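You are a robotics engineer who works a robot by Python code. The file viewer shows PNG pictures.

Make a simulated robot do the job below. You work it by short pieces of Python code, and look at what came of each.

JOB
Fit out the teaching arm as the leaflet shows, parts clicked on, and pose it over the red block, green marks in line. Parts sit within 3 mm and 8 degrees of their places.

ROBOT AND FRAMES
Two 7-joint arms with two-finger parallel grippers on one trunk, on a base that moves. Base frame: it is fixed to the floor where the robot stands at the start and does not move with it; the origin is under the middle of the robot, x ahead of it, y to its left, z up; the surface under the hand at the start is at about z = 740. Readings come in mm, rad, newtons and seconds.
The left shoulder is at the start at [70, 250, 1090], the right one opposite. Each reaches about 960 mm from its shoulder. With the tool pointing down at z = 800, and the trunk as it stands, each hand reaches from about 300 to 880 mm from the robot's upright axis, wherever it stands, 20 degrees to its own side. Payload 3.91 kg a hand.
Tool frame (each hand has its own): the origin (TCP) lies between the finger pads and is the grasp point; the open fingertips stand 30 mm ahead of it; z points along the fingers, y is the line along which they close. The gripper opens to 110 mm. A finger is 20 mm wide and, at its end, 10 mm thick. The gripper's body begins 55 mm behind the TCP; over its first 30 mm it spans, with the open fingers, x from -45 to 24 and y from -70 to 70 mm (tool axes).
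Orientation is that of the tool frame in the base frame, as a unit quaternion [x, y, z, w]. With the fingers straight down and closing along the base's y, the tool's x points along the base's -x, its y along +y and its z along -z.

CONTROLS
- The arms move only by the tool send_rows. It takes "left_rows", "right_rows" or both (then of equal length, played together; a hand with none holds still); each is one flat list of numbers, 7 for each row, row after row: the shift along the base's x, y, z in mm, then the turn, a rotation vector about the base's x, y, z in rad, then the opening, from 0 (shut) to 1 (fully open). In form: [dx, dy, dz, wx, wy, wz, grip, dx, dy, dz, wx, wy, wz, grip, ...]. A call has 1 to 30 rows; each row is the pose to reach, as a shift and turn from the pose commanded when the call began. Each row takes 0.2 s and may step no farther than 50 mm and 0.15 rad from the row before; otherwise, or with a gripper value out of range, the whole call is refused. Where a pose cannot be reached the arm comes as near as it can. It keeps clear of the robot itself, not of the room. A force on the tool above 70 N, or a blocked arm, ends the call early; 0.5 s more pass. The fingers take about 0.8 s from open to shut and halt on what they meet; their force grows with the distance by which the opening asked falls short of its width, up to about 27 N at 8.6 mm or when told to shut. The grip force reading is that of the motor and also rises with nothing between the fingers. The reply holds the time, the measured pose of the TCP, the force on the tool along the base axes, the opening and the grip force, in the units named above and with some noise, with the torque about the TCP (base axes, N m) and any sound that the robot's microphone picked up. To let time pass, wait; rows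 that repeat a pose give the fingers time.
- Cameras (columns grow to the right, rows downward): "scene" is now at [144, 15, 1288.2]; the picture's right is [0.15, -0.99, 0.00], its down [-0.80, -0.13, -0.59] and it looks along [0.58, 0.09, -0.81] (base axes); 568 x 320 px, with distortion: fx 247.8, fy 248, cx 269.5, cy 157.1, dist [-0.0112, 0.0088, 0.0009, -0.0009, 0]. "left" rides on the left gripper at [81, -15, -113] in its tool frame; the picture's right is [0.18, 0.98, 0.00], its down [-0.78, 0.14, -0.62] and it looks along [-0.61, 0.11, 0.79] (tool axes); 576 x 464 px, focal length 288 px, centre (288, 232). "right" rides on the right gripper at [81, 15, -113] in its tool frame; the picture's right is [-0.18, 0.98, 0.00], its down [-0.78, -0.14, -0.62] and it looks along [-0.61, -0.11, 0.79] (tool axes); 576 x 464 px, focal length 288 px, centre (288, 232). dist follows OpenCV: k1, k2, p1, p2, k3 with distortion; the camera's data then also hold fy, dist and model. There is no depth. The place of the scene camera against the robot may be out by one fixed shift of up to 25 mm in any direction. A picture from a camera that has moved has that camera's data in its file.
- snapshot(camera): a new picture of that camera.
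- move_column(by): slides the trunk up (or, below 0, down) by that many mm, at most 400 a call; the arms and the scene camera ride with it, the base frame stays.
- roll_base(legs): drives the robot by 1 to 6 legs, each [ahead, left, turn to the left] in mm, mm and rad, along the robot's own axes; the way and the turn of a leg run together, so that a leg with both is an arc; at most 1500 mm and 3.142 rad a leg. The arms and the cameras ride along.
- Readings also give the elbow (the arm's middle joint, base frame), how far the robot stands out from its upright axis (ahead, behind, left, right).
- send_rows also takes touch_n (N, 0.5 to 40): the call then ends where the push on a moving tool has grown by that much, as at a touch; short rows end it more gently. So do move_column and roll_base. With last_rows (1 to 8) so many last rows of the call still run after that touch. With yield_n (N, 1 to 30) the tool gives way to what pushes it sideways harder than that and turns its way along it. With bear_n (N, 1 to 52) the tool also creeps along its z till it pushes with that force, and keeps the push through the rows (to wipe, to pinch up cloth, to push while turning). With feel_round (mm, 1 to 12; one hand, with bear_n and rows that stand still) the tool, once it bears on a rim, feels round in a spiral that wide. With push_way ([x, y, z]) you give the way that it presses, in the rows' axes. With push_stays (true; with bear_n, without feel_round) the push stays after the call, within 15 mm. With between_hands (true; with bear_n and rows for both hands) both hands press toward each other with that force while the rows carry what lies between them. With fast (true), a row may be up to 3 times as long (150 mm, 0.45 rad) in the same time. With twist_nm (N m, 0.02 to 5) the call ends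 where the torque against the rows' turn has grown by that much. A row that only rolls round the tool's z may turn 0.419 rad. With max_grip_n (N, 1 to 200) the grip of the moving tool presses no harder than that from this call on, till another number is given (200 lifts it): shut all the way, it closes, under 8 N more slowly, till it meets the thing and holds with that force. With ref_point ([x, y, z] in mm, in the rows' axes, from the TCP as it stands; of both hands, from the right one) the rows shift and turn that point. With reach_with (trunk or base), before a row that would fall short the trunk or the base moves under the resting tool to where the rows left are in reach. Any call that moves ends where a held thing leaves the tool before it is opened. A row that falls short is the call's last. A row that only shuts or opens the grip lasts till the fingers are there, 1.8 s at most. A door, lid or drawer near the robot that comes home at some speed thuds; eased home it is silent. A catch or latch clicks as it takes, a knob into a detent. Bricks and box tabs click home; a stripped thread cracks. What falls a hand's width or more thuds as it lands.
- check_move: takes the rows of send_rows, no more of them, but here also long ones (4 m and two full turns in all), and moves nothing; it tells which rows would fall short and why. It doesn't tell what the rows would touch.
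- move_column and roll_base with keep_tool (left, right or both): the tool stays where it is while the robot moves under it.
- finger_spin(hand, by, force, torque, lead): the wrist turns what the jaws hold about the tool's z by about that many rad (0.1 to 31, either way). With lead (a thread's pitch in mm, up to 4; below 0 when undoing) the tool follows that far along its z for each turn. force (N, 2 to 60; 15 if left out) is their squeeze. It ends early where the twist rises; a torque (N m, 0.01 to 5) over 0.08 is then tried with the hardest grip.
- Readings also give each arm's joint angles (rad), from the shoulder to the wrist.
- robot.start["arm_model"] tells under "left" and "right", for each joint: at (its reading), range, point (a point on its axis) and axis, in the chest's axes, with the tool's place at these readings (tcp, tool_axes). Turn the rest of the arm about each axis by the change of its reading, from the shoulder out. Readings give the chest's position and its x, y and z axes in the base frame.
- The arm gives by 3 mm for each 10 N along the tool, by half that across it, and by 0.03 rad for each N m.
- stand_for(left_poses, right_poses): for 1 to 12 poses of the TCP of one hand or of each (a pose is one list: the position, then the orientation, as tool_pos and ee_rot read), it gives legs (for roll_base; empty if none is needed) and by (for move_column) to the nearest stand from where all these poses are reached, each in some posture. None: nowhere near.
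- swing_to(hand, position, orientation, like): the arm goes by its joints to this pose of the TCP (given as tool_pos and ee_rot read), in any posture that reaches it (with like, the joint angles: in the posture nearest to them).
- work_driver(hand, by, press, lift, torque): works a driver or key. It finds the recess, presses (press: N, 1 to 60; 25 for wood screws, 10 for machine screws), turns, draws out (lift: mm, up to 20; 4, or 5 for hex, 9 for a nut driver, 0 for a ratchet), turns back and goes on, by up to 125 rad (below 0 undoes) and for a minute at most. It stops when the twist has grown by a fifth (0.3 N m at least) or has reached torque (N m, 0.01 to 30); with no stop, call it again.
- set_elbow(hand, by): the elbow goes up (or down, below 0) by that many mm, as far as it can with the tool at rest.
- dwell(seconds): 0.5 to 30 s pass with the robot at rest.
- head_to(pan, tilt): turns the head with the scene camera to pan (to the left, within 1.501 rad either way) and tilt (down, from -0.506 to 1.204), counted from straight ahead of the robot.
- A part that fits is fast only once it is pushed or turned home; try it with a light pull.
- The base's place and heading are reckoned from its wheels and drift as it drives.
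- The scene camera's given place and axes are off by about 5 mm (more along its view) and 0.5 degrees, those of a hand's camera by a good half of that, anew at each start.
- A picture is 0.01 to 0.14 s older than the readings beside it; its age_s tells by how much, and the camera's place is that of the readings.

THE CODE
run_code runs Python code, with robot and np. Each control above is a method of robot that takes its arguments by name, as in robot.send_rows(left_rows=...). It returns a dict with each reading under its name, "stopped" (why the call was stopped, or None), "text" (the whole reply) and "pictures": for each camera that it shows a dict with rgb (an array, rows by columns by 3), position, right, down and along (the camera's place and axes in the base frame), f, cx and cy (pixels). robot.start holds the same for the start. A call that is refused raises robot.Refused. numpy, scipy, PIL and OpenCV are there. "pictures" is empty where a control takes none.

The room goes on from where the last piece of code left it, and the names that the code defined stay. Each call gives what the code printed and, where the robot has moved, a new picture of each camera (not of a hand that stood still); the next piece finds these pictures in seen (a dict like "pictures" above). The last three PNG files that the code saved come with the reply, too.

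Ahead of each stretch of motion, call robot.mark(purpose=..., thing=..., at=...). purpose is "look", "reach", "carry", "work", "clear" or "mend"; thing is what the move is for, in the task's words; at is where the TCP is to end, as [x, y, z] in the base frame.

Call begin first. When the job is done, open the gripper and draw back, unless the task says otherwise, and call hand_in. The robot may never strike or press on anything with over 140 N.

Request:
begin()

```text
The code runs in /workdir/runs/start0.
time_s: 0.0
left_tool_pos: [524.3, 325.0, 997.3]
left_ee_rot: [0.0, 1.0, 0.0, -0.001]
left_wrist_force: [0.6, 0.5, 0.9]
left_torque: [-0.01, -0.04, 0.03]
left_grip_width: 110.0
left_grip_force: 0.0
left_joint angles: [1.274, 0.984, -0.909, 1.946, 1.56, -2.011, 0.904]
left_elbow: [296.7, 574.5, 1032.0]
right_tool_pos: [490.7, -97.4, 1032.7]
right_ee_rot: [0.0, 1.0, 0.001, -0.001]
right_wrist_force: [-0.8, -0.2, -0.2]
right_torque: [-0.01, 0.01, -0.05]
right_grip_width: 109.8
right_grip_force: 0.0
right_joint angles: [1.585, 0.546, -1.215, 1.958, -1.417, 1.899, -1.703]
right_elbow: [422.1, -443.8, 1101.9]
trunk travel left (down, up): [-525.0, 415.0]
robot x, y, heading: [0.9, 0.7, -0.002]
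stands out: [582.0, 290.0, 661.0, 518.0]
chest position: [4.8, 1.3, 1089.6]
chest axes: [[1.0, 0.0, -0.0038], [0.0, 1.0, -0.0008], [0.0038, 0.0008, 1.0]]
head pan, tilt: [0.155, 0.939]
at 0 s; pictures: scene, right, left
```

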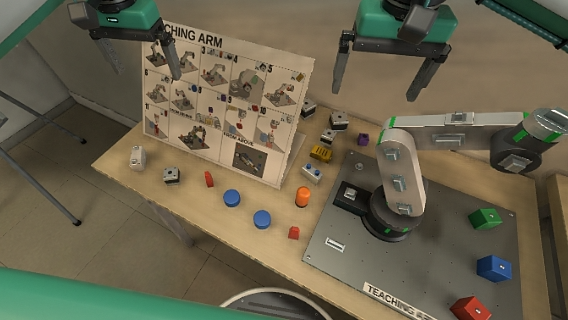

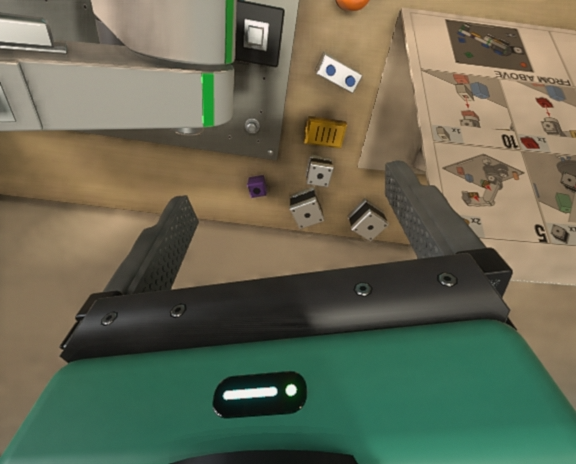

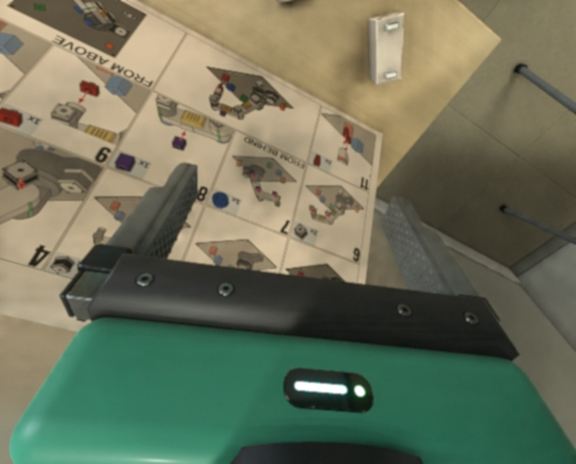

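```python
from PIL import Image
import cv2, os
print(os.getcwd())
print(robot.start.keys())
P=robot.start['pictures']
for k,v in P.items():
    print(k,{a:(b if a!='rgb' else b.shape) for a,b in v.items()})
def save(img,name,s=1,box=None):
    if box is not None:
        img=img[box[1]:box[3],box[0]:box[2]]
    if s!=1:
        img=cv2.resize(img,None,fx=s,fy=s,interpolation=cv2.INTER_CUBIC)
    Image.fromarray(img).save(name)
save(P['scene']['rgb'],'s.png',3)
save(P['scene']['rgb'],'s2.png',6,(130,10,330,200))
print(robot.start['arm_model'])
```

```text
/workdir/runs/start0
dict_keys(['stopped', 'text', 'time_s', 'left_tool_pos', 'left_ee_rot', 'left_wrist_force', 'left_torque', 'left_grip_width', 'left_grip_force', 'left_joint angles', 'left_elbow', 'right_tool_pos', 'right_ee_rot', 'right_wrist_force', 'right_torque', 'right_grip_width', 'right_grip_force', 'right_joint angles', 'right_elbow', 'trunk travel left (down, up)', 'robot x, y, heading', 'stands out', 'chest position', 'chest axes', 'head pan, tilt', 'pictures', 'arm_model'])
scene {'position': array([ 144. ,   15. , 1288.2]), 'right': array([ 1.547e-01, -9.880e-01,  2.000e-04]), 'down': array([-0.7999, -0.1254, -0.5869]), 'along': array([ 0.5798,  0.0907, -0.8097]), 'f': 247.8, 'cx': 269.5, 'cy': 157.1, 'fy': 248.0, 'dist': array([-0.0112,  0.0088,  0.0009, -0.0009,  0.    ]), 'model': 'radial', 'age_s': 0.032, 'rgb': (320, 568, 3)}
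right {'position': array([ 410.5,  -82.4, 1146.2]), 'right': array([0.1781, 0.984 , 0.001 ]), 'down': array([ 0.7785, -0.1415,  0.6116]), 'along': array([ 0.602 , -0.1082, -0.7911]), 'f': 288.4, 'cx': 288.0, 'cy': 232.0, 'age_s': 0.032, 'rgb': (464, 576, 3)}
left {'position': array([ 444.7,  310. , 1110.8]), 'right': array([-0.1769,  0.9843,  0.0016]), 'down': array([0.7768, 0.1386, 0.6144]), 'along': array([ 0.6045,  0.1099, -0.789 ]), 'f': 288.4, 'cx': 288.0, 'cy': 232.0, 'age_s': 0.035, 'rgb': (464, 576, 3)}
{'left': {'at': [1.27357, 0.98454, -0.90897, 1.94534, 1.56102, -2.01062, 0.90408], 'range': [[-1.15192, 2.96706], [-0.40143, 2.56563], [-2.56563, 2.56563], [0.03491, 2.51327], [-2.86234, 2.86234], [-2.00713, 2.00713], [-3.00197, 3.00197]], 'point': [[65.8, 173.6, 0.7], [65.8, 249.2, 0.8], [129.4, 349.1, -18.3], [293.8, 573.7, -55.0], [375.5, 501.8, -4.3], [515.7, 322.8, 103.5], [516.0, 322.9, 48.5]], 'axis': [[0.0, -1.0, -0.0008], [0.2893, -0.0007, 0.9572], [-0.5296, -0.8332, 0.1594], [0.2619, -0.3393, -0.9035], [-0.5571, 0.7113, -0.4286], [-0.7854, -0.6189, -0.0061], [-0.0068, -0.0013, 1.0]], 'slides': [False, False, False, False, False, False, False], 'tcp': [517.0, 323.1, -86.5], 'tool_axes': [[-1.0, -0.0006, -0.0068], [-0.0006, 1.0, 0.0013], [0.0068, 0.0013, -1.0]]}, 'right': {'at': [1.58406, 0.54542, -1.21423, 1.95739, -1.41791, 1.89909, -1.70292], 'range': [[-1.15192, 2.96706], [-0.40143, 2.56563], [-2.56563, 2.56563], [0.03491, 2.51327], [-2.86234, 2.86234], [-2.00713, 2.00713], [-3.00197, 3.00197]], 'point': [[65.8, -175.2, 0.5], [65.8, -250.8, 0.4], [168.4, -313.1, 2.1], [417.3, -442.4, 13.2], [451.3, -335.0, 54.8], [482.1, -99.1, 136.8], [482.3, -98.9, 81.8]], 'axis': [[0.0, -1.0, -0.0008], [0.017, 0.0008, -0.9999], [0.8547, -0.5189, 0.0142], [-0.197, -0.2991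, 0.9337], [0.1224, 0.9374, 0.3261], [-0.9914, 0.1309, -0.0042], [0.0047, 0.0034, -1.0]], 'slides': [False, False, False, False, False, False, False], 'tcp': [483.0, -98.5, -53.2], 'tool_axes': [[-1.0, -0.0009, -0.0047], [-0.0009, 1.0, 0.0034], [0.0047, 0.0034, -1.0]]}}
at 0 s; pictures: s.png, s2.png
```

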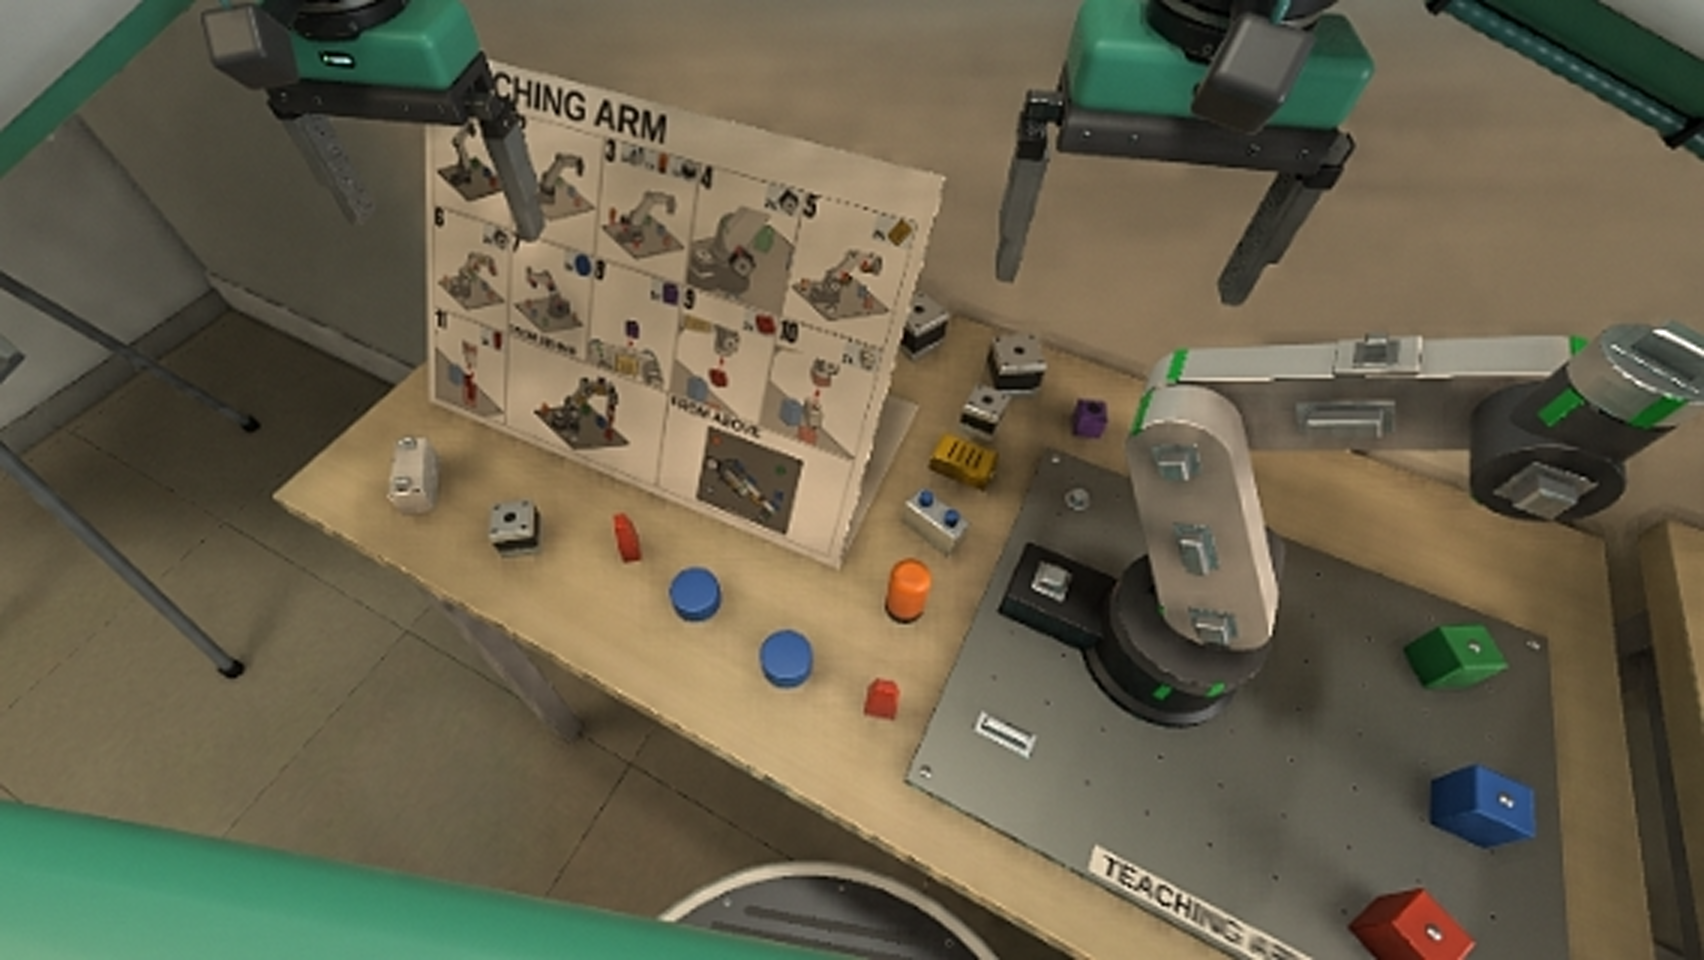

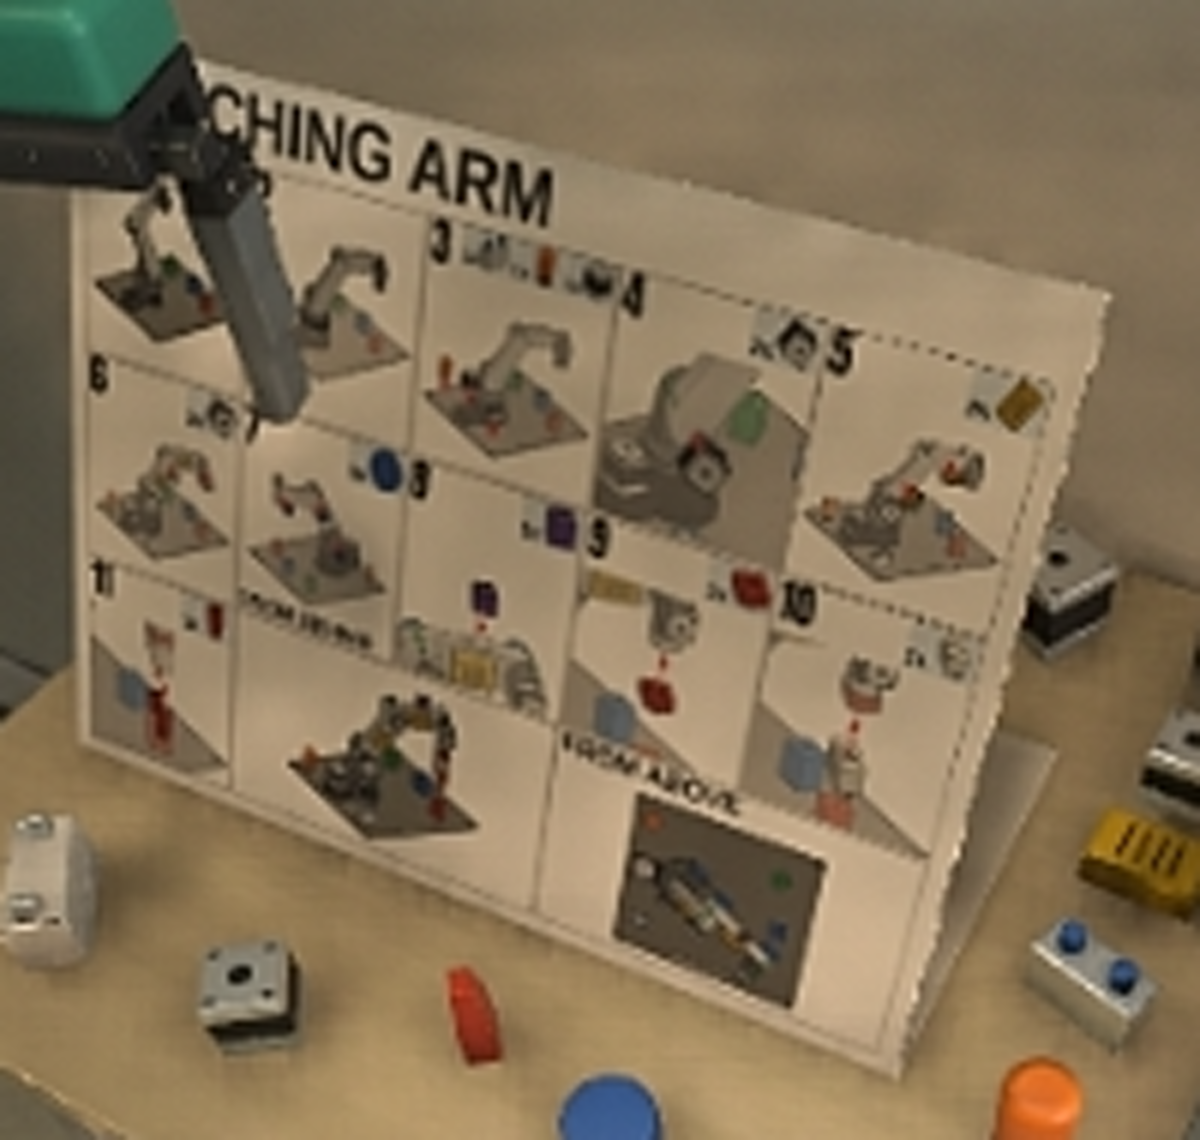

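```python
from scipy.spatial.transform import Rotation as R
import pickle
np.set_printoptions(precision=3,suppress=True,linewidth=160)
def Kof(c): return np.array([[c['f'],0,c['cx']],[0,c.get('fy',c['f']),c['cy']],[0,0,1.]])
def Rof(c):
    M=np.array([c['right'],c['down'],c['along']]).T
    u,s,vt=np.linalg.svd(M); return u@vt
def ray(c,u,v):
    if 'dist' in c:
        x,y=cv2.undistortPoints(np.array([[[u,v]]],float),Kof(c),np.array(c['dist']))[0,0]
    else:
        x,y=(u-c['cx'])/c['f'],(v-c['cy'])/c['f']
    d=Rof(c)@np.array([x,y,1.]); return np.array(c['position'],float),d/np.linalg.norm(d)
def onz(c,u,v,z):
    o,d=ray(c,u,v); return o+d*(z-o[2])/d[2]
def onplane(c,u,v,p,n):
    o,d=ray(c,u,v); return o+d*np.dot(np.array(p)-o,n)/np.dot(d,n)
def proj(c,p):
    p=np.atleast_2d(np.array(p,float))
    q=(p-np.array(c['position']))@Rof(c)
    if 'dist' in c:
        r=cv2.projectPoints(q,np.zeros(3),np.zeros(3),Kof(c),np.array(c['dist']))[0][:,0]
    else:
        r=np.c_[q[:,0]/q[:,2]*c['f']+c['cx'],q[:,1]/q[:,2]*c['f']+c['cy']]
    return r[0] if len(r)==1 else r
def tri(*obs):
    A=np.zeros((3,3));b=np.zeros(3);L=[]
    for c,u,v in obs:
        o,d=ray(c,u,v);M=np.eye(3)-np.outer(d,d);A+=M;b+=M@o;L.append((o,M))
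    p=np.linalg.solve(A,b)
    return p,np.array([np.linalg.norm(M@(p-o)) for o,M in L])
S0,R0,L0=P['scene'],P['right'],P['left']
for n,(u,v) in dict(leafBL=(143.5,134),leafBR=(279.5,189),leafback=(306,135),tableFL=(92,165),tableBR=(535,179),plateFL=(302,260),plateBL=(349,150),plateBR=(516,212)).items():
    print(n,onz(S0,u,v,740))
print('leafBR',tri((S0,279.5,189),(R0,402,9)))
print('leafback',tri((S0,306,135),(R0,359,166)))
print('plateBL',tri((S0,349,150),(R0,278,156)))
print('purple',tri((S0,363.5,136),(R0,257,186)))
print('leafBL',tri((S0,143.5,134),(L0,382,134)))
print('tableFL',tri((S0,92,165),(L0,500,39)))
save(R0['rgb'][::-1,::-1],'r.png',3,(0,150,576,464))
save(L0['rgb'][::-1,::-1],'l.png',3,(100,150,576,464))
```

```text
leafBL [562.212 454.591 740.   ]
leafBR [443.253  36.46  740.   ]
leafback [631.897 -16.712 740.   ]
tableFL [437.649 541.458 740.   ]
tableBR [ 574.647 -610.949  740.   ]
plateFL [283.462 -32.524 740.   ]
plateBL [ 595.278 -139.432  740.   ]
plateBR [ 469.36  -524.383  740.   ]
leafBR (array([431.751,  35.978, 761.55 ]), array([0.425, 0.425]))
leafback (array([595.86 , -15.543, 779.169]), array([1.43, 1.43]))
plateBL (array([ 556.415, -123.846,  788.341]), array([2.172, 2.172]))
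purple (array([ 576.97 , -152.456,  823.272]), array([0.553, 0.553]))
leafBL (array([546.971, 443.301, 757.5  ]), array([3.292, 3.292]))
tableFL (array([431.417, 531.32 , 751.397]), array([0.664, 0.664]))
at 0 s; pictures: r.png, l.png
```

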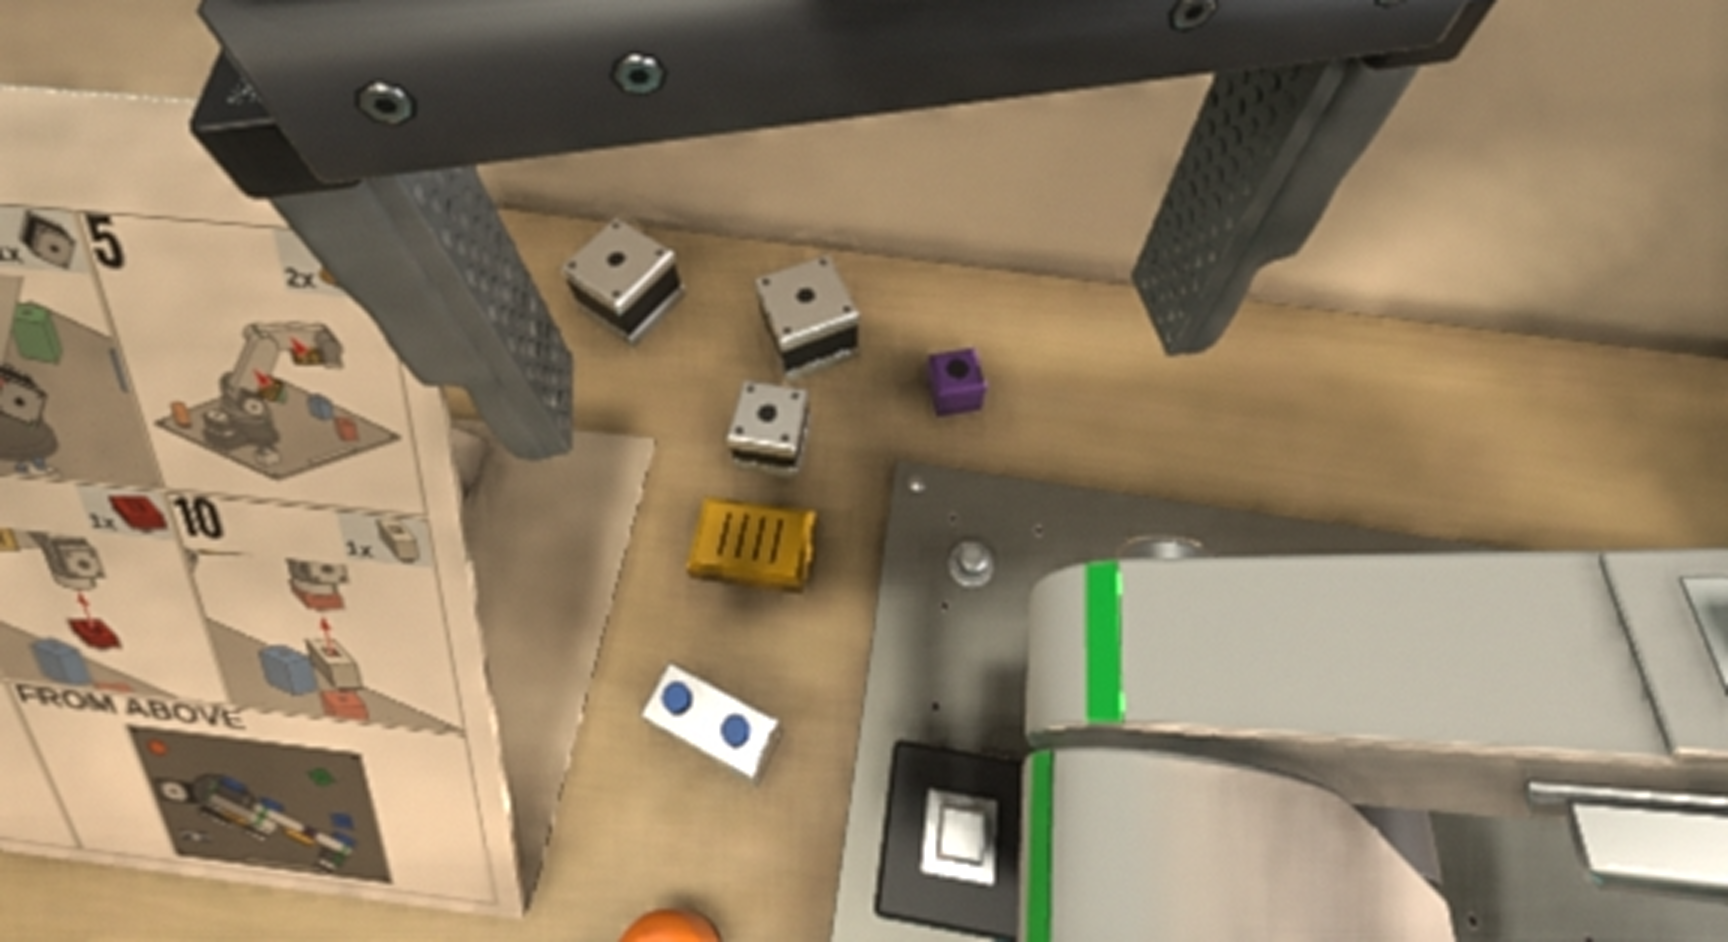

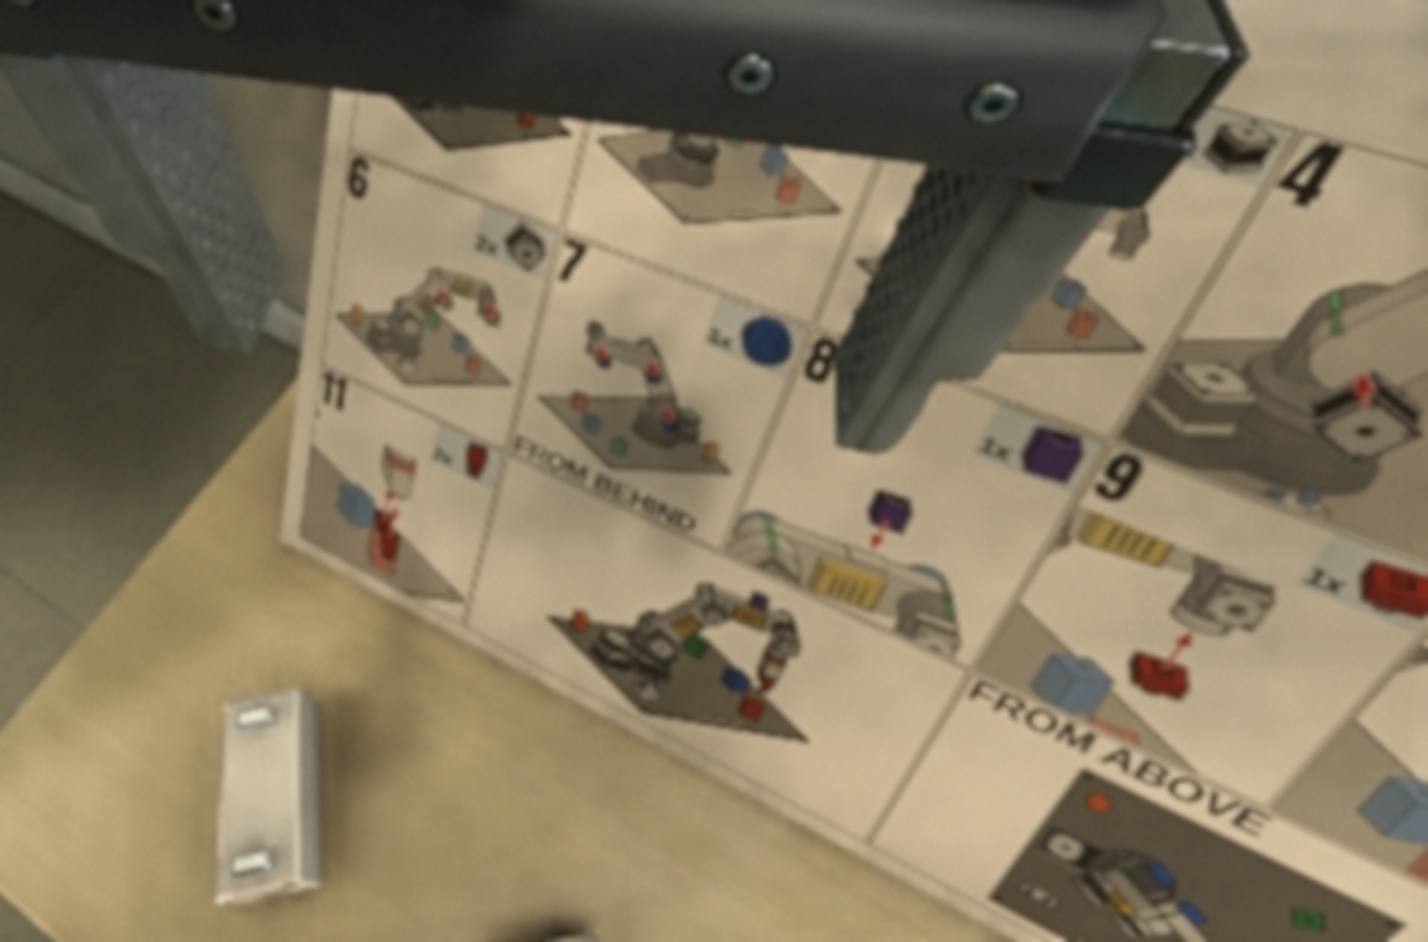

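```python
LOG=[]
def keep(c,tag):
    LOG.append((tag,c)); 
    pickle.dump(LOG,open('log.pkl','wb'))
    return c
def snap(cam,n=1,tag=None):
    cs=[]
    for i in range(n):
        r=robot.snapshot(camera=cam); cs.append(r['pictures'][cam])
    c=dict(cs[-1])
    if n>1:
        c['rgb']=np.clip(np.mean([x['rgb'].astype(float) for x in cs],0)+.5,0,255).astype(np.uint8)
        for k in ('position','right','down','along'): c[k]=np.mean([x[k] for x in cs],0)
    c['read']={k:v for k,v in r.items() if k not in('pictures','text')}
    keep(c,tag or cam)
    return c
S0=snap('scene',4,'S0'); R0=snap('right',4,'R0'); L0=snap('left',4,'L0')
print(S0['read'])
robot.mark(purpose='look',thing='teaching arm and parts',at=[490.7,-97.4,1032.7])
r=robot.head_to(pan=-0.6,tilt=0.85)
print(r['text'])
S1=snap('scene',4,'S1')
save(S1['rgb'],'s.png',3)
```

```text
{'stopped': None, 'taken': ''}
time_s: 1.5
left_tool_pos: [524.3, 324.8, 997.1]
left_ee_rot: [0.0, 1.0, 0.0, -0.001]
left_wrist_force: [0.9, 1.1, 0.0]
left_torque: [0.0, -0.01, 0.01]
left_grip_width: 110.0
left_grip_force: 0.0
left_joint angles: [1.272, 0.984, -0.909, 1.944, 1.562, -2.011, 0.904]
left_elbow: [296.7, 574.5, 1032.0]
right_tool_pos: [491.0, -97.8, 1032.9]
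right_ee_rot: [0.0, 1.0, 0.001, -0.001]
right_wrist_force: [0.2, 0.4, 0.0]
right_torque: [-0.01, 0.03, -0.01]
right_grip_width: 109.8
right_grip_force: 0.0
right_joint angles: [1.585, 0.546, -1.215, 1.957, -1.417, 1.901, -1.703]
right_elbow: [422.1, -443.8, 1101.9]
trunk travel left (down, up): [-525.0, 415.0]
robot x, y, heading: [0.9, 0.7, -0.002]
stands out: [582.0, 290.0, 661.0, 518.0]
chest position: [4.8, 1.3, 1089.6]
chest axes: [[1.0, 0.0, -0.0038], [0.0, 1.0, -0.0007], [0.0038, 0.0007, 1.0]]
head pan, tilt: [-0.6, 0.85]
at 2 s; pictures: scene, s.png
```

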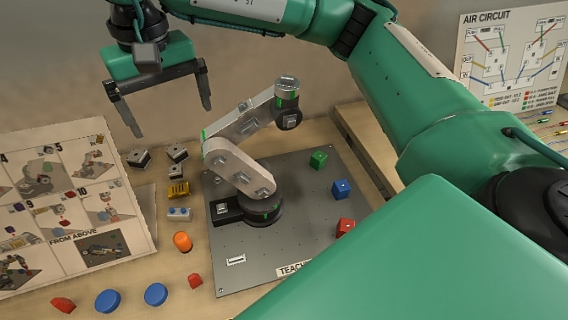

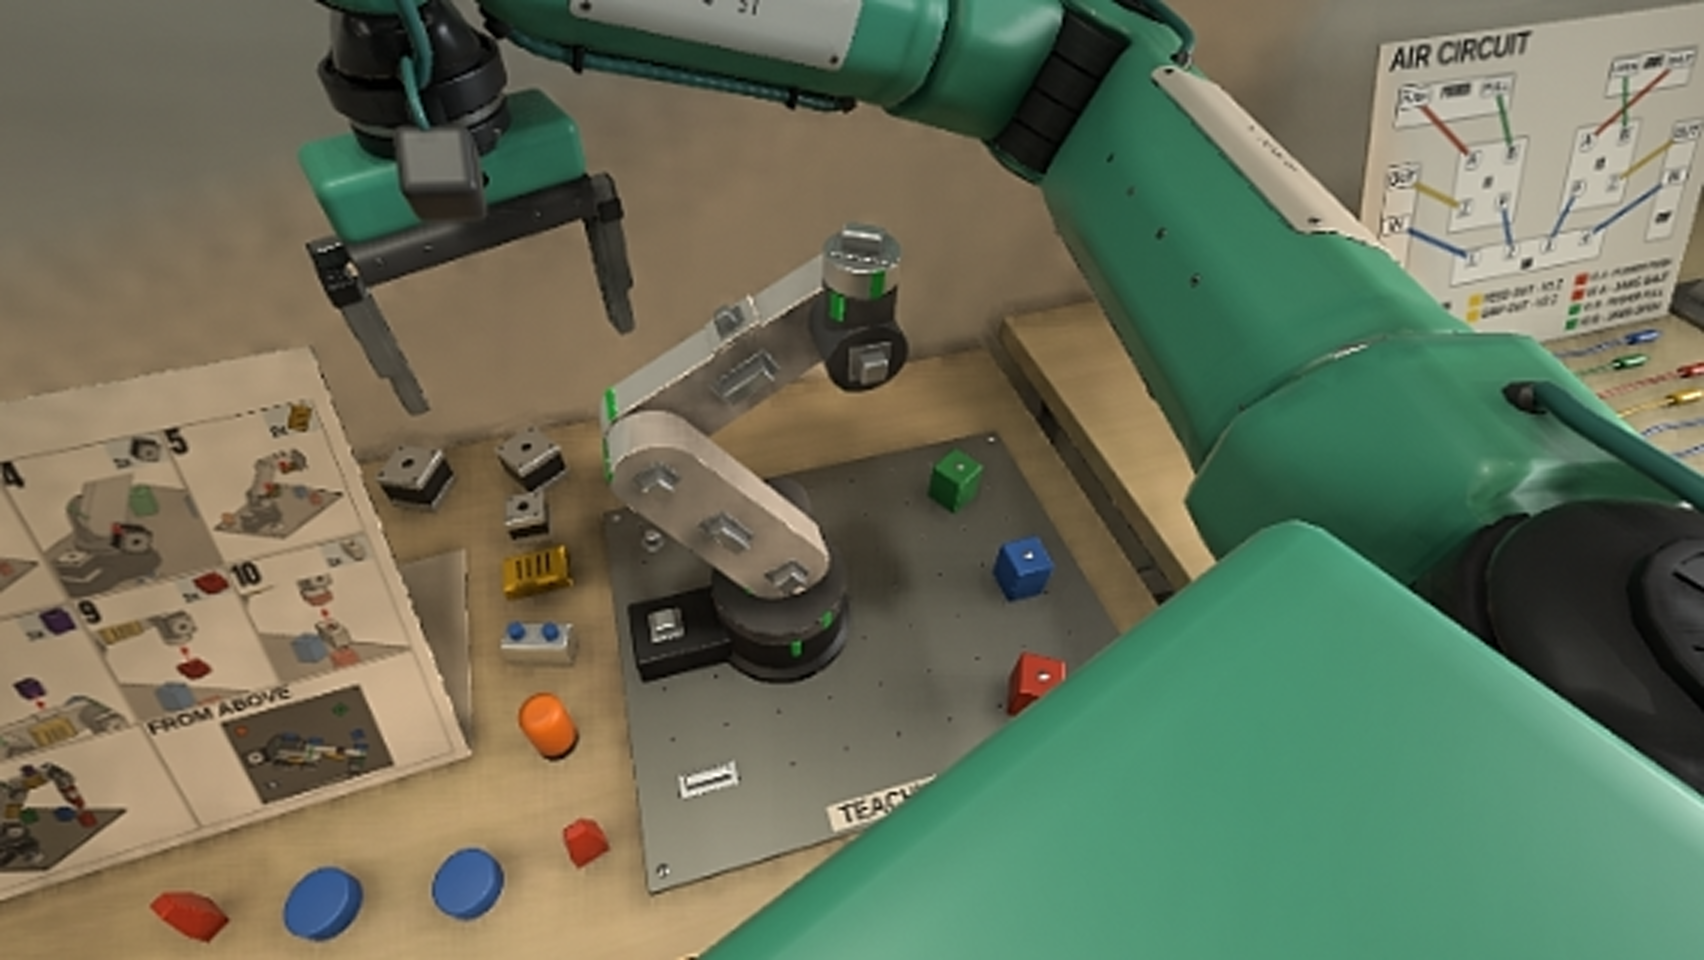

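```python
from scipy.optimize import least_squares
def draw(c,pts,name,s=3,box=None,col=(255,0,255),lines=None,flip=False):
    img=c['rgb']
    if box is None: box=(0,0,img.shape[1],img.shape[0])
    img=img[box[1]:box[3],box[0]:box[2]]
    img=cv2.resize(img,None,fx=s,fy=s,interpolation=cv2.INTER_CUBIC).copy()
    f=lambda q:(int(round((q[0]-box[0]+.5)*s-.5)),int(round((q[1]-box[1]+.5)*s-.5)))
    for p in pts:
        q=proj(c,p); cv2.drawMarker(img,f(q),col,cv2.MARKER_CROSS,9,1)
    for a,b in (lines or []):
        cv2.line(img,f(proj(c,a)),f(proj(c,b)),col,1,cv2.LINE_AA)
    if flip: img=img[::-1,::-1]
    Image.fromarray(img).save(name)
def grid(c,name,box,s=6,step=10,gain=1.0,lines=None,pts=None):
    img=c['rgb'] if isinstance(c,dict) else c
    x0,y0,x1,y1=[int(v) for v in box]; x0=max(x0,0);y0=max(y0,0);x1=min(x1,img.shape[1]);y1=min(y1,img.shape[0])
    im=cv2.resize(img[y0:y1,x0:x1],None,fx=s,fy=s,interpolation=cv2.INTER_CUBIC)
    if gain!=1.0: im=(255*(im/255.)**(1/gain)).astype(np.uint8)
    im=np.ascontiguousarray(im)
    f=lambda q:(int(round(((q[0]-x0+.5)*s-.5)*16)),int(round(((q[1]-y0+.5)*s-.5)*16)))
    for a,b in (lines or []):
        cv2.line(im,f(proj(c,a)),f(proj(c,b)),(255,0,255),1,cv2.LINE_AA,4)
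    for p in (pts or []):
        cv2.circle(im,f(proj(c,p)),32,(0,255,255),1,cv2.LINE_AA,4)
    im=cv2.copyMakeBorder(im,18,0,30,0,cv2.BORDER_CONSTANT,value=(255,255,255))
    for x in range(-(-x0//step)*step,x1,step):
        X=int((x-x0+.5)*s)+30; cv2.line(im,(X,12),(X,24),(255,0,0),1); cv2.putText(im,str(x),(X-12,10),0,.38,(0,0,0),1,cv2.LINE_AA)
        for y in range(-(-y0//step)*step,y1,step):
            Y=int((y-y0+.5)*s)+18; cv2.circle(im,(X,Y),1,(0,255,255),-1)
    for y in range(-(-y0//step)*step,y1,step):
        Y=int((y-y0+.5)*s)+18; cv2.line(im,(24,Y),(36,Y),(255,0,0),1); cv2.putText(im,str(y),(0,Y+4),0,.38,(0,0,0),1,cv2.LINE_AA)
    Image.fromarray(im).save(name)
tips=[(490.7,-97.4+60,1002.7),(490.7,-97.4-60,1002.7),(524.3,385,967.3),(524.3,265,967.3)]
draw(S0,tips,'a.png',3)
draw(S1,tips[:2],'b.png',3)
print(S1['position'],S1['along'])
print([proj(S0,t) for t in tips])
```

```text
[ 135.   -53.8 1296.7] [ 0.542 -0.374 -0.753]
[array([330.428,  97.371]), array([402.082, 104.903]), array([121.886,  79.106]), array([176.912,  84.702])]
at 2 s; pictures: a.png, b.png
```

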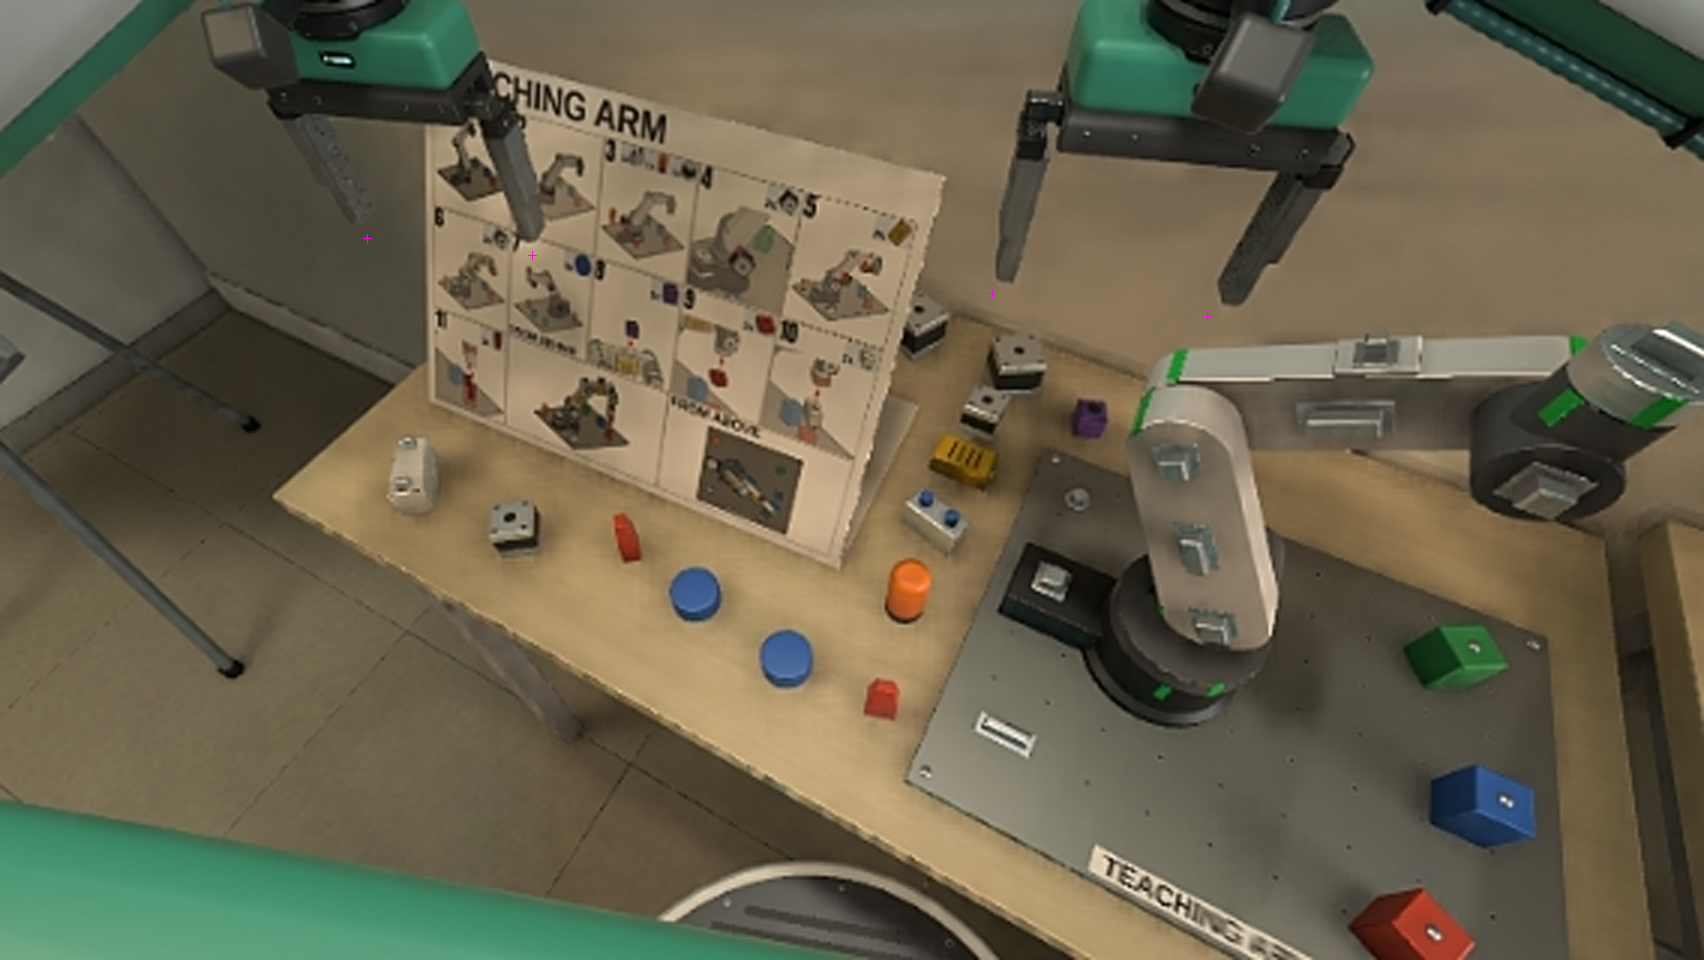

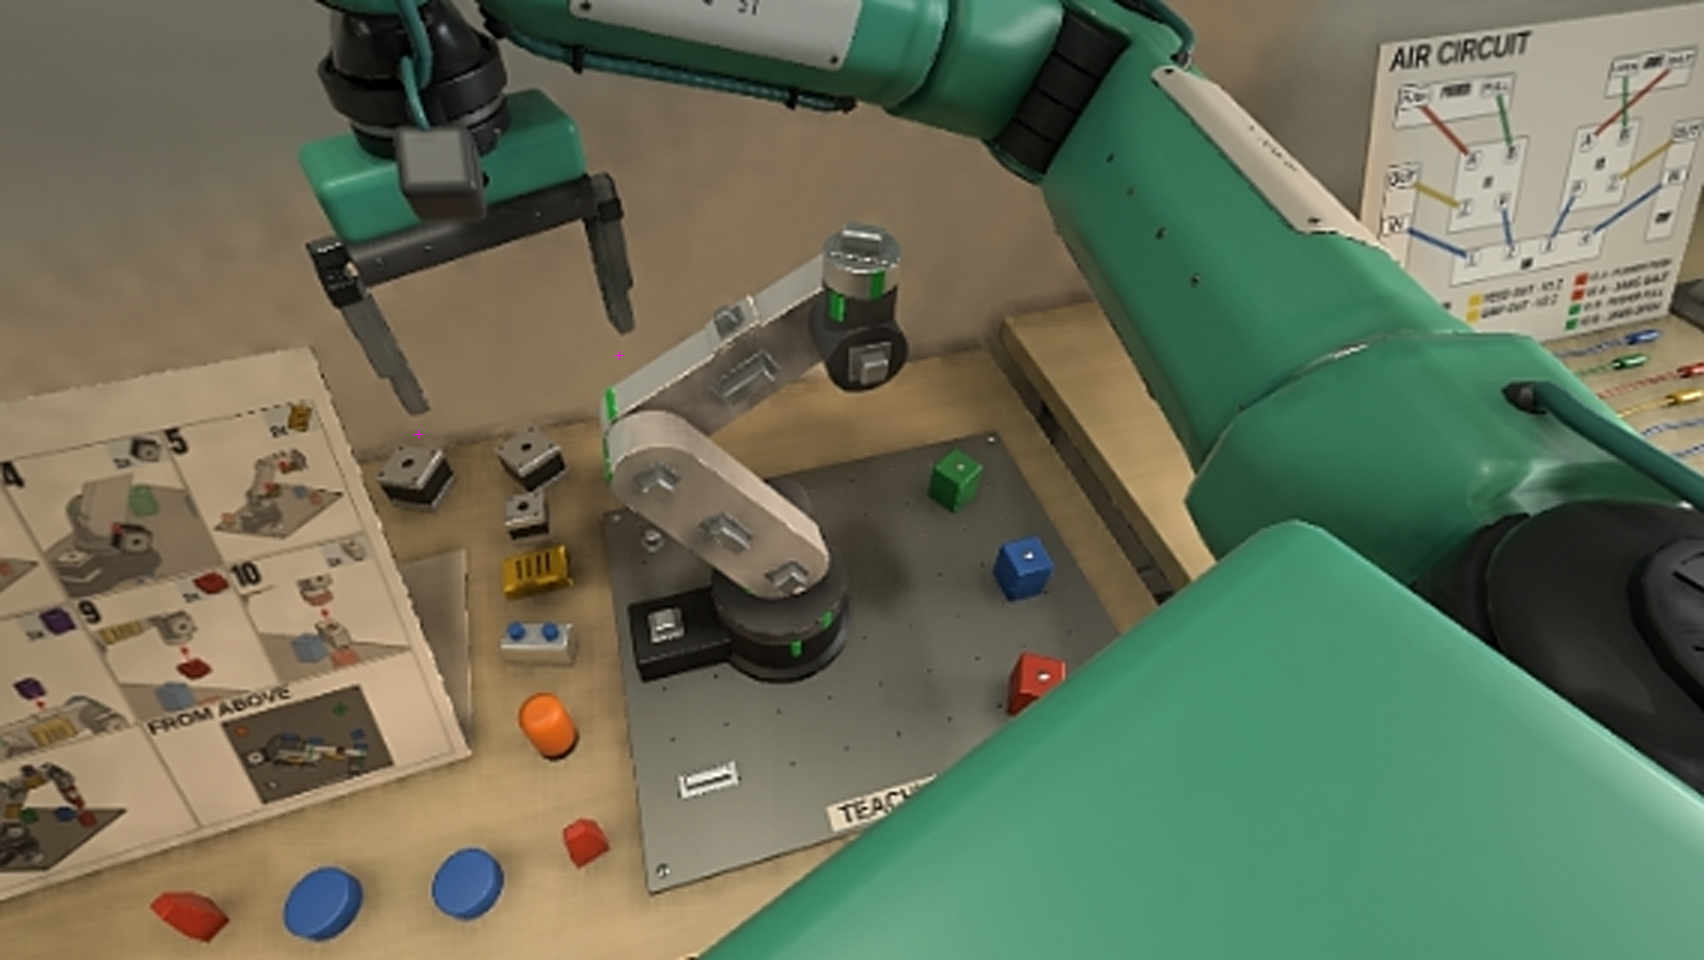

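```python
def sh(c,d):
    c=dict(c); c['position']=np.array(c['position'])+d; return c
obs=[(S0,tips[0],(335.7,92.3)),(S0,tips[1],(410.7,99)),(S0,tips[2],(120.3,72.3)),(S0,tips[3],(176.3,78.3)),(S1,tips[0],(139,135.7)),(S1,tips[1],(207.7,109))]
f=lambda d:np.concatenate([proj(sh(c,d),p)-np.array(q) for c,p,q in obs])
s=least_squares(f,np.zeros(3)); print(s.x,s.fun)
SOFF=s.x
S0c,S1c=sh(S0,SOFF),sh(S1,SOFF)
print('leafBR',tri((S0c,279.5,189),(R0,402,9),(S1c,157,251.5)))
print('leafback',tri((S0c,306,135),(R0,359,166),(S1c,155,183)))
print('plateBL',tri((S0c,349,150),(R0,278,156)))
print('purple',tri((S0c,363.5,136),(R0,257,190)))
print('leafBL',tri((S0c,143.5,134),(L0,382,134)))
print('tableFL',tri((S0c,92,165),(L0,500,39)))
print('leafTR',tri((S0c,314.5,59),(S1c,103.5,116)))
for n,(u,v) in dict(leafBL=(143.5,134),leafBR=(279.5,189),leafback=(306,135),tableFL=(92,165),tableBR=(535,179),plateFL=(302,260),plateBL=(349,150),plateBR=(516,212)).items():
    print(n,onz(S0c,u,v,740))
BL=onz(S0c,143.5,134,740);BR=onz(S0c,279.5,189,740)
ex=(BR-BL)/np.linalg.norm(BR-BL)
TR=onplane(S0c,314.5,59,BR,ex); print(TR,np.linalg.norm(TR-BR),np.linalg.norm(BR-BL),ex)
```

```text
[  2.602   6.11  -17.223] [ 0.461 -1.594  0.093 -0.63  -0.349  0.703  0.444  0.346 -0.022  0.718  0.123  0.875]
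leafBR (array([432.933,  40.039, 748.591]), array([1.85 , 0.413, 2.226]))
leafback (array([610.153, -11.628, 750.795]), array([2.664, 0.894, 2.938]))
plateBL (array([ 571.415, -124.968,  754.58 ]), array([0.667, 0.667]))
purple (array([ 611.819, -162.37 ,  770.326]), array([2.721, 2.721]))
leafBL (array([552.472, 451.664, 736.894]), array([2.74, 2.74]))
tableFL (array([432.013, 537.626, 737.049]), array([3.099, 3.099]))
leafTR (array([599.637,   1.69 , 988.632]), array([0.025, 0.025]))
leafBL [551.676 446.891 740.   ]
leafBR [436.453  41.896 740.   ]
leafback [619.171  -9.606 740.   ]
tableFL [431.025 531.028 740.   ]
tableBR [ 563.719 -585.174  740.   ]
plateFL [281.683 -24.921 740.   ]
plateBL [ 583.703 -128.471  740.   ]
plateBR [ 461.74  -501.327  740.   ]
[ 573.887    2.795 1004.708] 300.81142284819185 421.06655838219393 [-0.274 -0.962  0.   ]
at 2 s; pictures: none, as the robot has not moved
```

```python
from scipy.spatial.transform import Slerp
from scipy.interpolate import PchipInterpolator
def unit(v): v=np.array(v,float); return v/np.linalg.norm(v)
ST=dict(robot.start)
CMD={h:[np.array(ST[h+'_tool_pos'],float),R.from_quat(ST[h+'_ee_rot'])] for h in('left','right')}
GR={'left':1.0,'right':1.0}
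def upd(r):
    for k,v in r.items():
        if k not in('pictures',): ST[k]=v
def meas(h): return np.array(ST[h+'_tool_pos'],float),R.from_quat(ST[h+'_ee_rot'])
def ori(z,x=None,y=None):
    z=unit(z)
    if x is not None:
        x=np.array(x,float);x=unit(x-z*(x@z));y=np.cross(z,x)
    else:
        y=np.array(y,float);y=unit(y-z*(y@z));x=np.cross(y,z)
    return R.from_matrix(np.array([x,y,z]).T)
def down(yaw=0,pitch=0):
    # yaw in deg about base z; pitch: fingers lean forward (away from the camera side)
    return R.from_euler('z',yaw,degrees=True)*R.from_euler('y',-pitch,degrees=True)*R.from_quat([0,1,0,0])
def path(h,wps,v=40.,w=0.12,ease=True,n=None,start=None):
    """wps: list of (pos,rot|None,grip|None). returns list of (pos,rot,grip) rows"""
    p0,r0=start[:2] if start else CMD[h]; g0=start[2] if start else GR[h]
    Ps=[np.array(p0,float)];Rs=[r0];Gs=[g0]
    for wp in wps:
        wp=list(wp)+[None]*(3-len(wp))
        Ps.append(np.array(wp[0],float) if wp[0] is not None else Ps[-1]);Rs.append(wp[1] if wp[1] is not None else Rs[-1]);Gs.append(wp[2] if wp[2] is not None else Gs[-1])
    T=[0]
    for i in range(1,len(Ps)):
        T.append(T[-1]+max(np.linalg.norm(Ps[i]-Ps[i-1])/v,(Rs[i]*Rs[i-1].inv()).magnitude()/w,0.3))
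    T=np.array(T); fp=PchipInterpolator(T,np.array(Ps)); fr=Slerp(T,R.concatenate(Rs))
    N=n or int(np.ceil(T[-1]+(1.5 if ease and T[-1]>1.5 else 0)))
    while True:
        if ease and N>=4:
            sp=np.ones(N); sp[0]=.5; sp[-1]=.35; sp[-2]=.75
        else: sp=np.ones(N)
        t=np.minimum(np.cumsum(sp)/sp.sum()*T[-1],T[-1])
        pp=fp(t); rr=fr(t); gg=np.interp(t,T,Gs)
        dp=np.linalg.norm(np.diff(np.vstack([Ps[0],pp]),axis=0),axis=1).max()
        ra=R.concatenate([r0,rr]); dr=(ra[1:]*ra[:-1].inv()).magnitude().max()
        if dp<=48 and dr<=0.14: break
        N+=1
    return [(pp[i],rr[i],float(gg[i])) for i in range(N)]
def flat(h,rows):
    p0,r0=CMD[h]; out=[]
    for p,r,g in rows: out+=list(p-p0)+list((r*r0.inv()).as_rotvec())+[float(np.clip(g,0,1))]
    return [float(x) for x in out]
def brief(h):
    p,r=meas(h)
    print(h,'pos',p,'dcmd',p-CMD[h][0],'drot',np.round((r*CMD[h][1].inv()).as_rotvec(),3),'F',ST[h+'_wrist_force'],'T',ST[h+'_torque'],'grip',ST[h+'_grip_width'],ST[h+'_grip_force'],'\n   q',ST[h+'_joint angles'],'elb',ST[h+'_elbow'])
KNOWN=('time_s','left_','right_','trunk travel','robot x','stands out','chest ','head pan')
def extra(r):
    for l in r['text'].split('\n'):
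        if not l.startswith(KNOWN): print('  >>',l)
def resync(h):
    p,r=meas(h); CMD[h]=[p,r]
def send(left=None,right=None,quiet=False,**kw):
    rows={h:list(x) for h,x in(('left',left),('right',right)) if x}
    N=max(len(x) for x in rows.values())
    for h in rows: rows[h]+= [rows[h][-1]]*(N-len(rows[h]))
    i=0
    while i<N:
        j=min(N,i+30)
        # keep the turn of one call under ~2.6 rad
        for h in rows:
            for k in range(i,j):
                if (rows[h][k][1]*CMD[h][1].inv()).magnitude()>2.6: j=min(j,k);break
        r=robot.send_rows(**{h+'_rows':flat(h,rows[h][i:j]) for h in rows},**kw); upd(r)
        for h in rows:
            CMD[h]=[rows[h][j-1][0].copy(),rows[h][j-1][1]]; GR[h]=rows[h][j-1][2]
        extra(r)
        if r['stopped']:
            print('STOPPED:',r['stopped'])
            for h in rows: resync(h)
            break
        i=j
    if not quiet:
        for h in rows: brief(h)
    return r
def check(left=None,right=None):
    rows={h:list(x) for h,x in(('left',left),('right',right)) if x}
    N=max(len(x) for x in rows.values())
    for h in rows:
        rows[h]+= [rows[h][-1]]*(N-len(rows[h]))
        if N>30: rows[h]=[rows[h][int(round(k))] for k in np.linspace(0,N-1,30)]
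    r=robot.check_move(**{h+'_rows':flat(h,rows[h]) for h in rows}); print(r['text']); return r
CAMT={}
for h,c in(('left',robot.start['pictures']['left']),('right',robot.start['pictures']['right'])):
    p=np.array(robot.start[h+'_tool_pos']);r=R.from_quat(robot.start[h+'_ee_rot'])
    CAMT[h]=(r.inv().apply(c['position']-p),r.inv().as_matrix()@Rof(c)); print(CAMT[h])
def vcam(h,p,r):
    M=r.as_matrix()@CAMT[h][1]
    return dict(position=np.array(p)+r.apply(CAMT[h][0]),right=M[:,0],down=M[:,1],along=M[:,2],f=288.4,cx=288.,cy=232.)
LU=ex; LV=unit(TR-BR); LN=np.cross(LU,LV); print(LU,LV,LN)
def leaf(u,v,n=0): return BL+LU*u+LV*v+LN*n
# right hand reading pose
rot=down(-16+10,50)
for u,v in((210,215),(210,120)):
    p=leaf(u,v,70)
    c=vcam('right',p,rot)
    print('TCP',p,'cam',c['position'],'cam dist',(c['position']-BL)@LN,'tips',[(p+rot.apply([x,y,30])-BL)@LN for x,y in((-10,65),(-10,-65),(10,65),(10,-65))],'body',[(p+rot.apply([-45,y,-55])-BL)@LN for y in(-70,70)])
    for uv in((0,0),(288,0),(575,0),(0,270),(288,270),(575,250)):
        q=onplane(c,*uv,BL,LN)-BL; print(uv,round(q@LU),round(q@LV))
```

```text
(array([  79.827,  -15.   , -113.341]), array([[ 0.177, -0.776, -0.606],
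       [ 0.984,  0.139,  0.11 ],
       [-0.001, -0.616,  0.788]]))
(array([  80.427,   15.227, -113.309]), array([[-0.178, -0.777, -0.604],
       [ 0.984, -0.14 , -0.11 ],
       [ 0.001, -0.613,  0.79 ]]))
[-0.274 -0.962  0.   ] [ 0.457 -0.13   0.88 ] [-0.846  0.241  0.475]
TCP [533.192 233.816 962.447] cam [397.045 263.436 973.67 ] cam dist 197.6974744564618 tips [np.float64(48.7989474759297), np.float64(29.167551228554863), np.float64(52.66638305272302), np.float64(33.03498680534819)] body [np.float64(104.04641170220087), np.float64(125.18791535321995)]
(0, 0) 338 103
(288, 0) 192 113
(575, 0) 16 125
(0, 270) 414 254
(288, 270) 208 288
(575, 250) -52 310
TCP [489.788 246.164 878.848] cam [353.641 275.785 890.072] cam dist 197.6974744564618 tips [np.float64(48.79894747592973), np.float64(29.1675512285549), np.float64(52.66638305272305), np.float64(33.03498680534822)] body [np.float64(104.04641170220094), np.float64(125.18791535321998)]
(0, 0) 338 8
(288, 0) 192 18
(575, 0) 16 30
(0, 270) 414 159
(288, 270) 208 193
(575, 250) -52 215
at 2 s; pictures: none, as the robot has not moved
```

```python
print('flange',tri((S0c,551,118),(S1c,287.5,79)))
print('wrist stud',tri((S0c,516,166),(S1c,290.5,121)))
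print('elbow stud',tri((S0c,391.5,155),(S1c,218,160)))
print('elbow mark',tri((S0c,393,121),(S1c,203.5,134),(R0,208,100)))
print('shoulder stud',tri((S0c,404,210),(S1c,263,192.5)))
print('base stud',tri((S0c,350,192),(S1c,221.5,207),(R0,255,35)))
lrows=path('left',[((560,325,1080),None),((715,330,1110),down(-16))])
rrows=path('right',[((455,40,1030),down(-6,20)),(leaf(215,215,70),down(-12,52))])
print(len(lrows),len(rrows))
check(left=lrows);check(right=rrows);check(left=lrows,right=rrows)
```

```text
flange (array([ 383.733, -249.372, 1082.932]), array([3.259, 3.259]))
wrist stud (array([ 341.75 , -225.634, 1045.951]), array([2.8, 2.8]))
elbow stud (array([ 393.589, -125.476,  976.084]), array([2.999, 2.999]))
elbow mark (array([ 437.411, -124.581, 1000.969]), array([1.861, 1.553, 0.753]))
shoulder stud (array([ 375.061, -196.751,  843.87 ]), array([2.838, 2.838]))
base stud (array([ 426.229, -116.84 ,  790.404]), array([3.931, 2.331, 2.328]))
8 11
every row is in reach
every row is in reach
every row is in reach
at 2 s; pictures: scene
```

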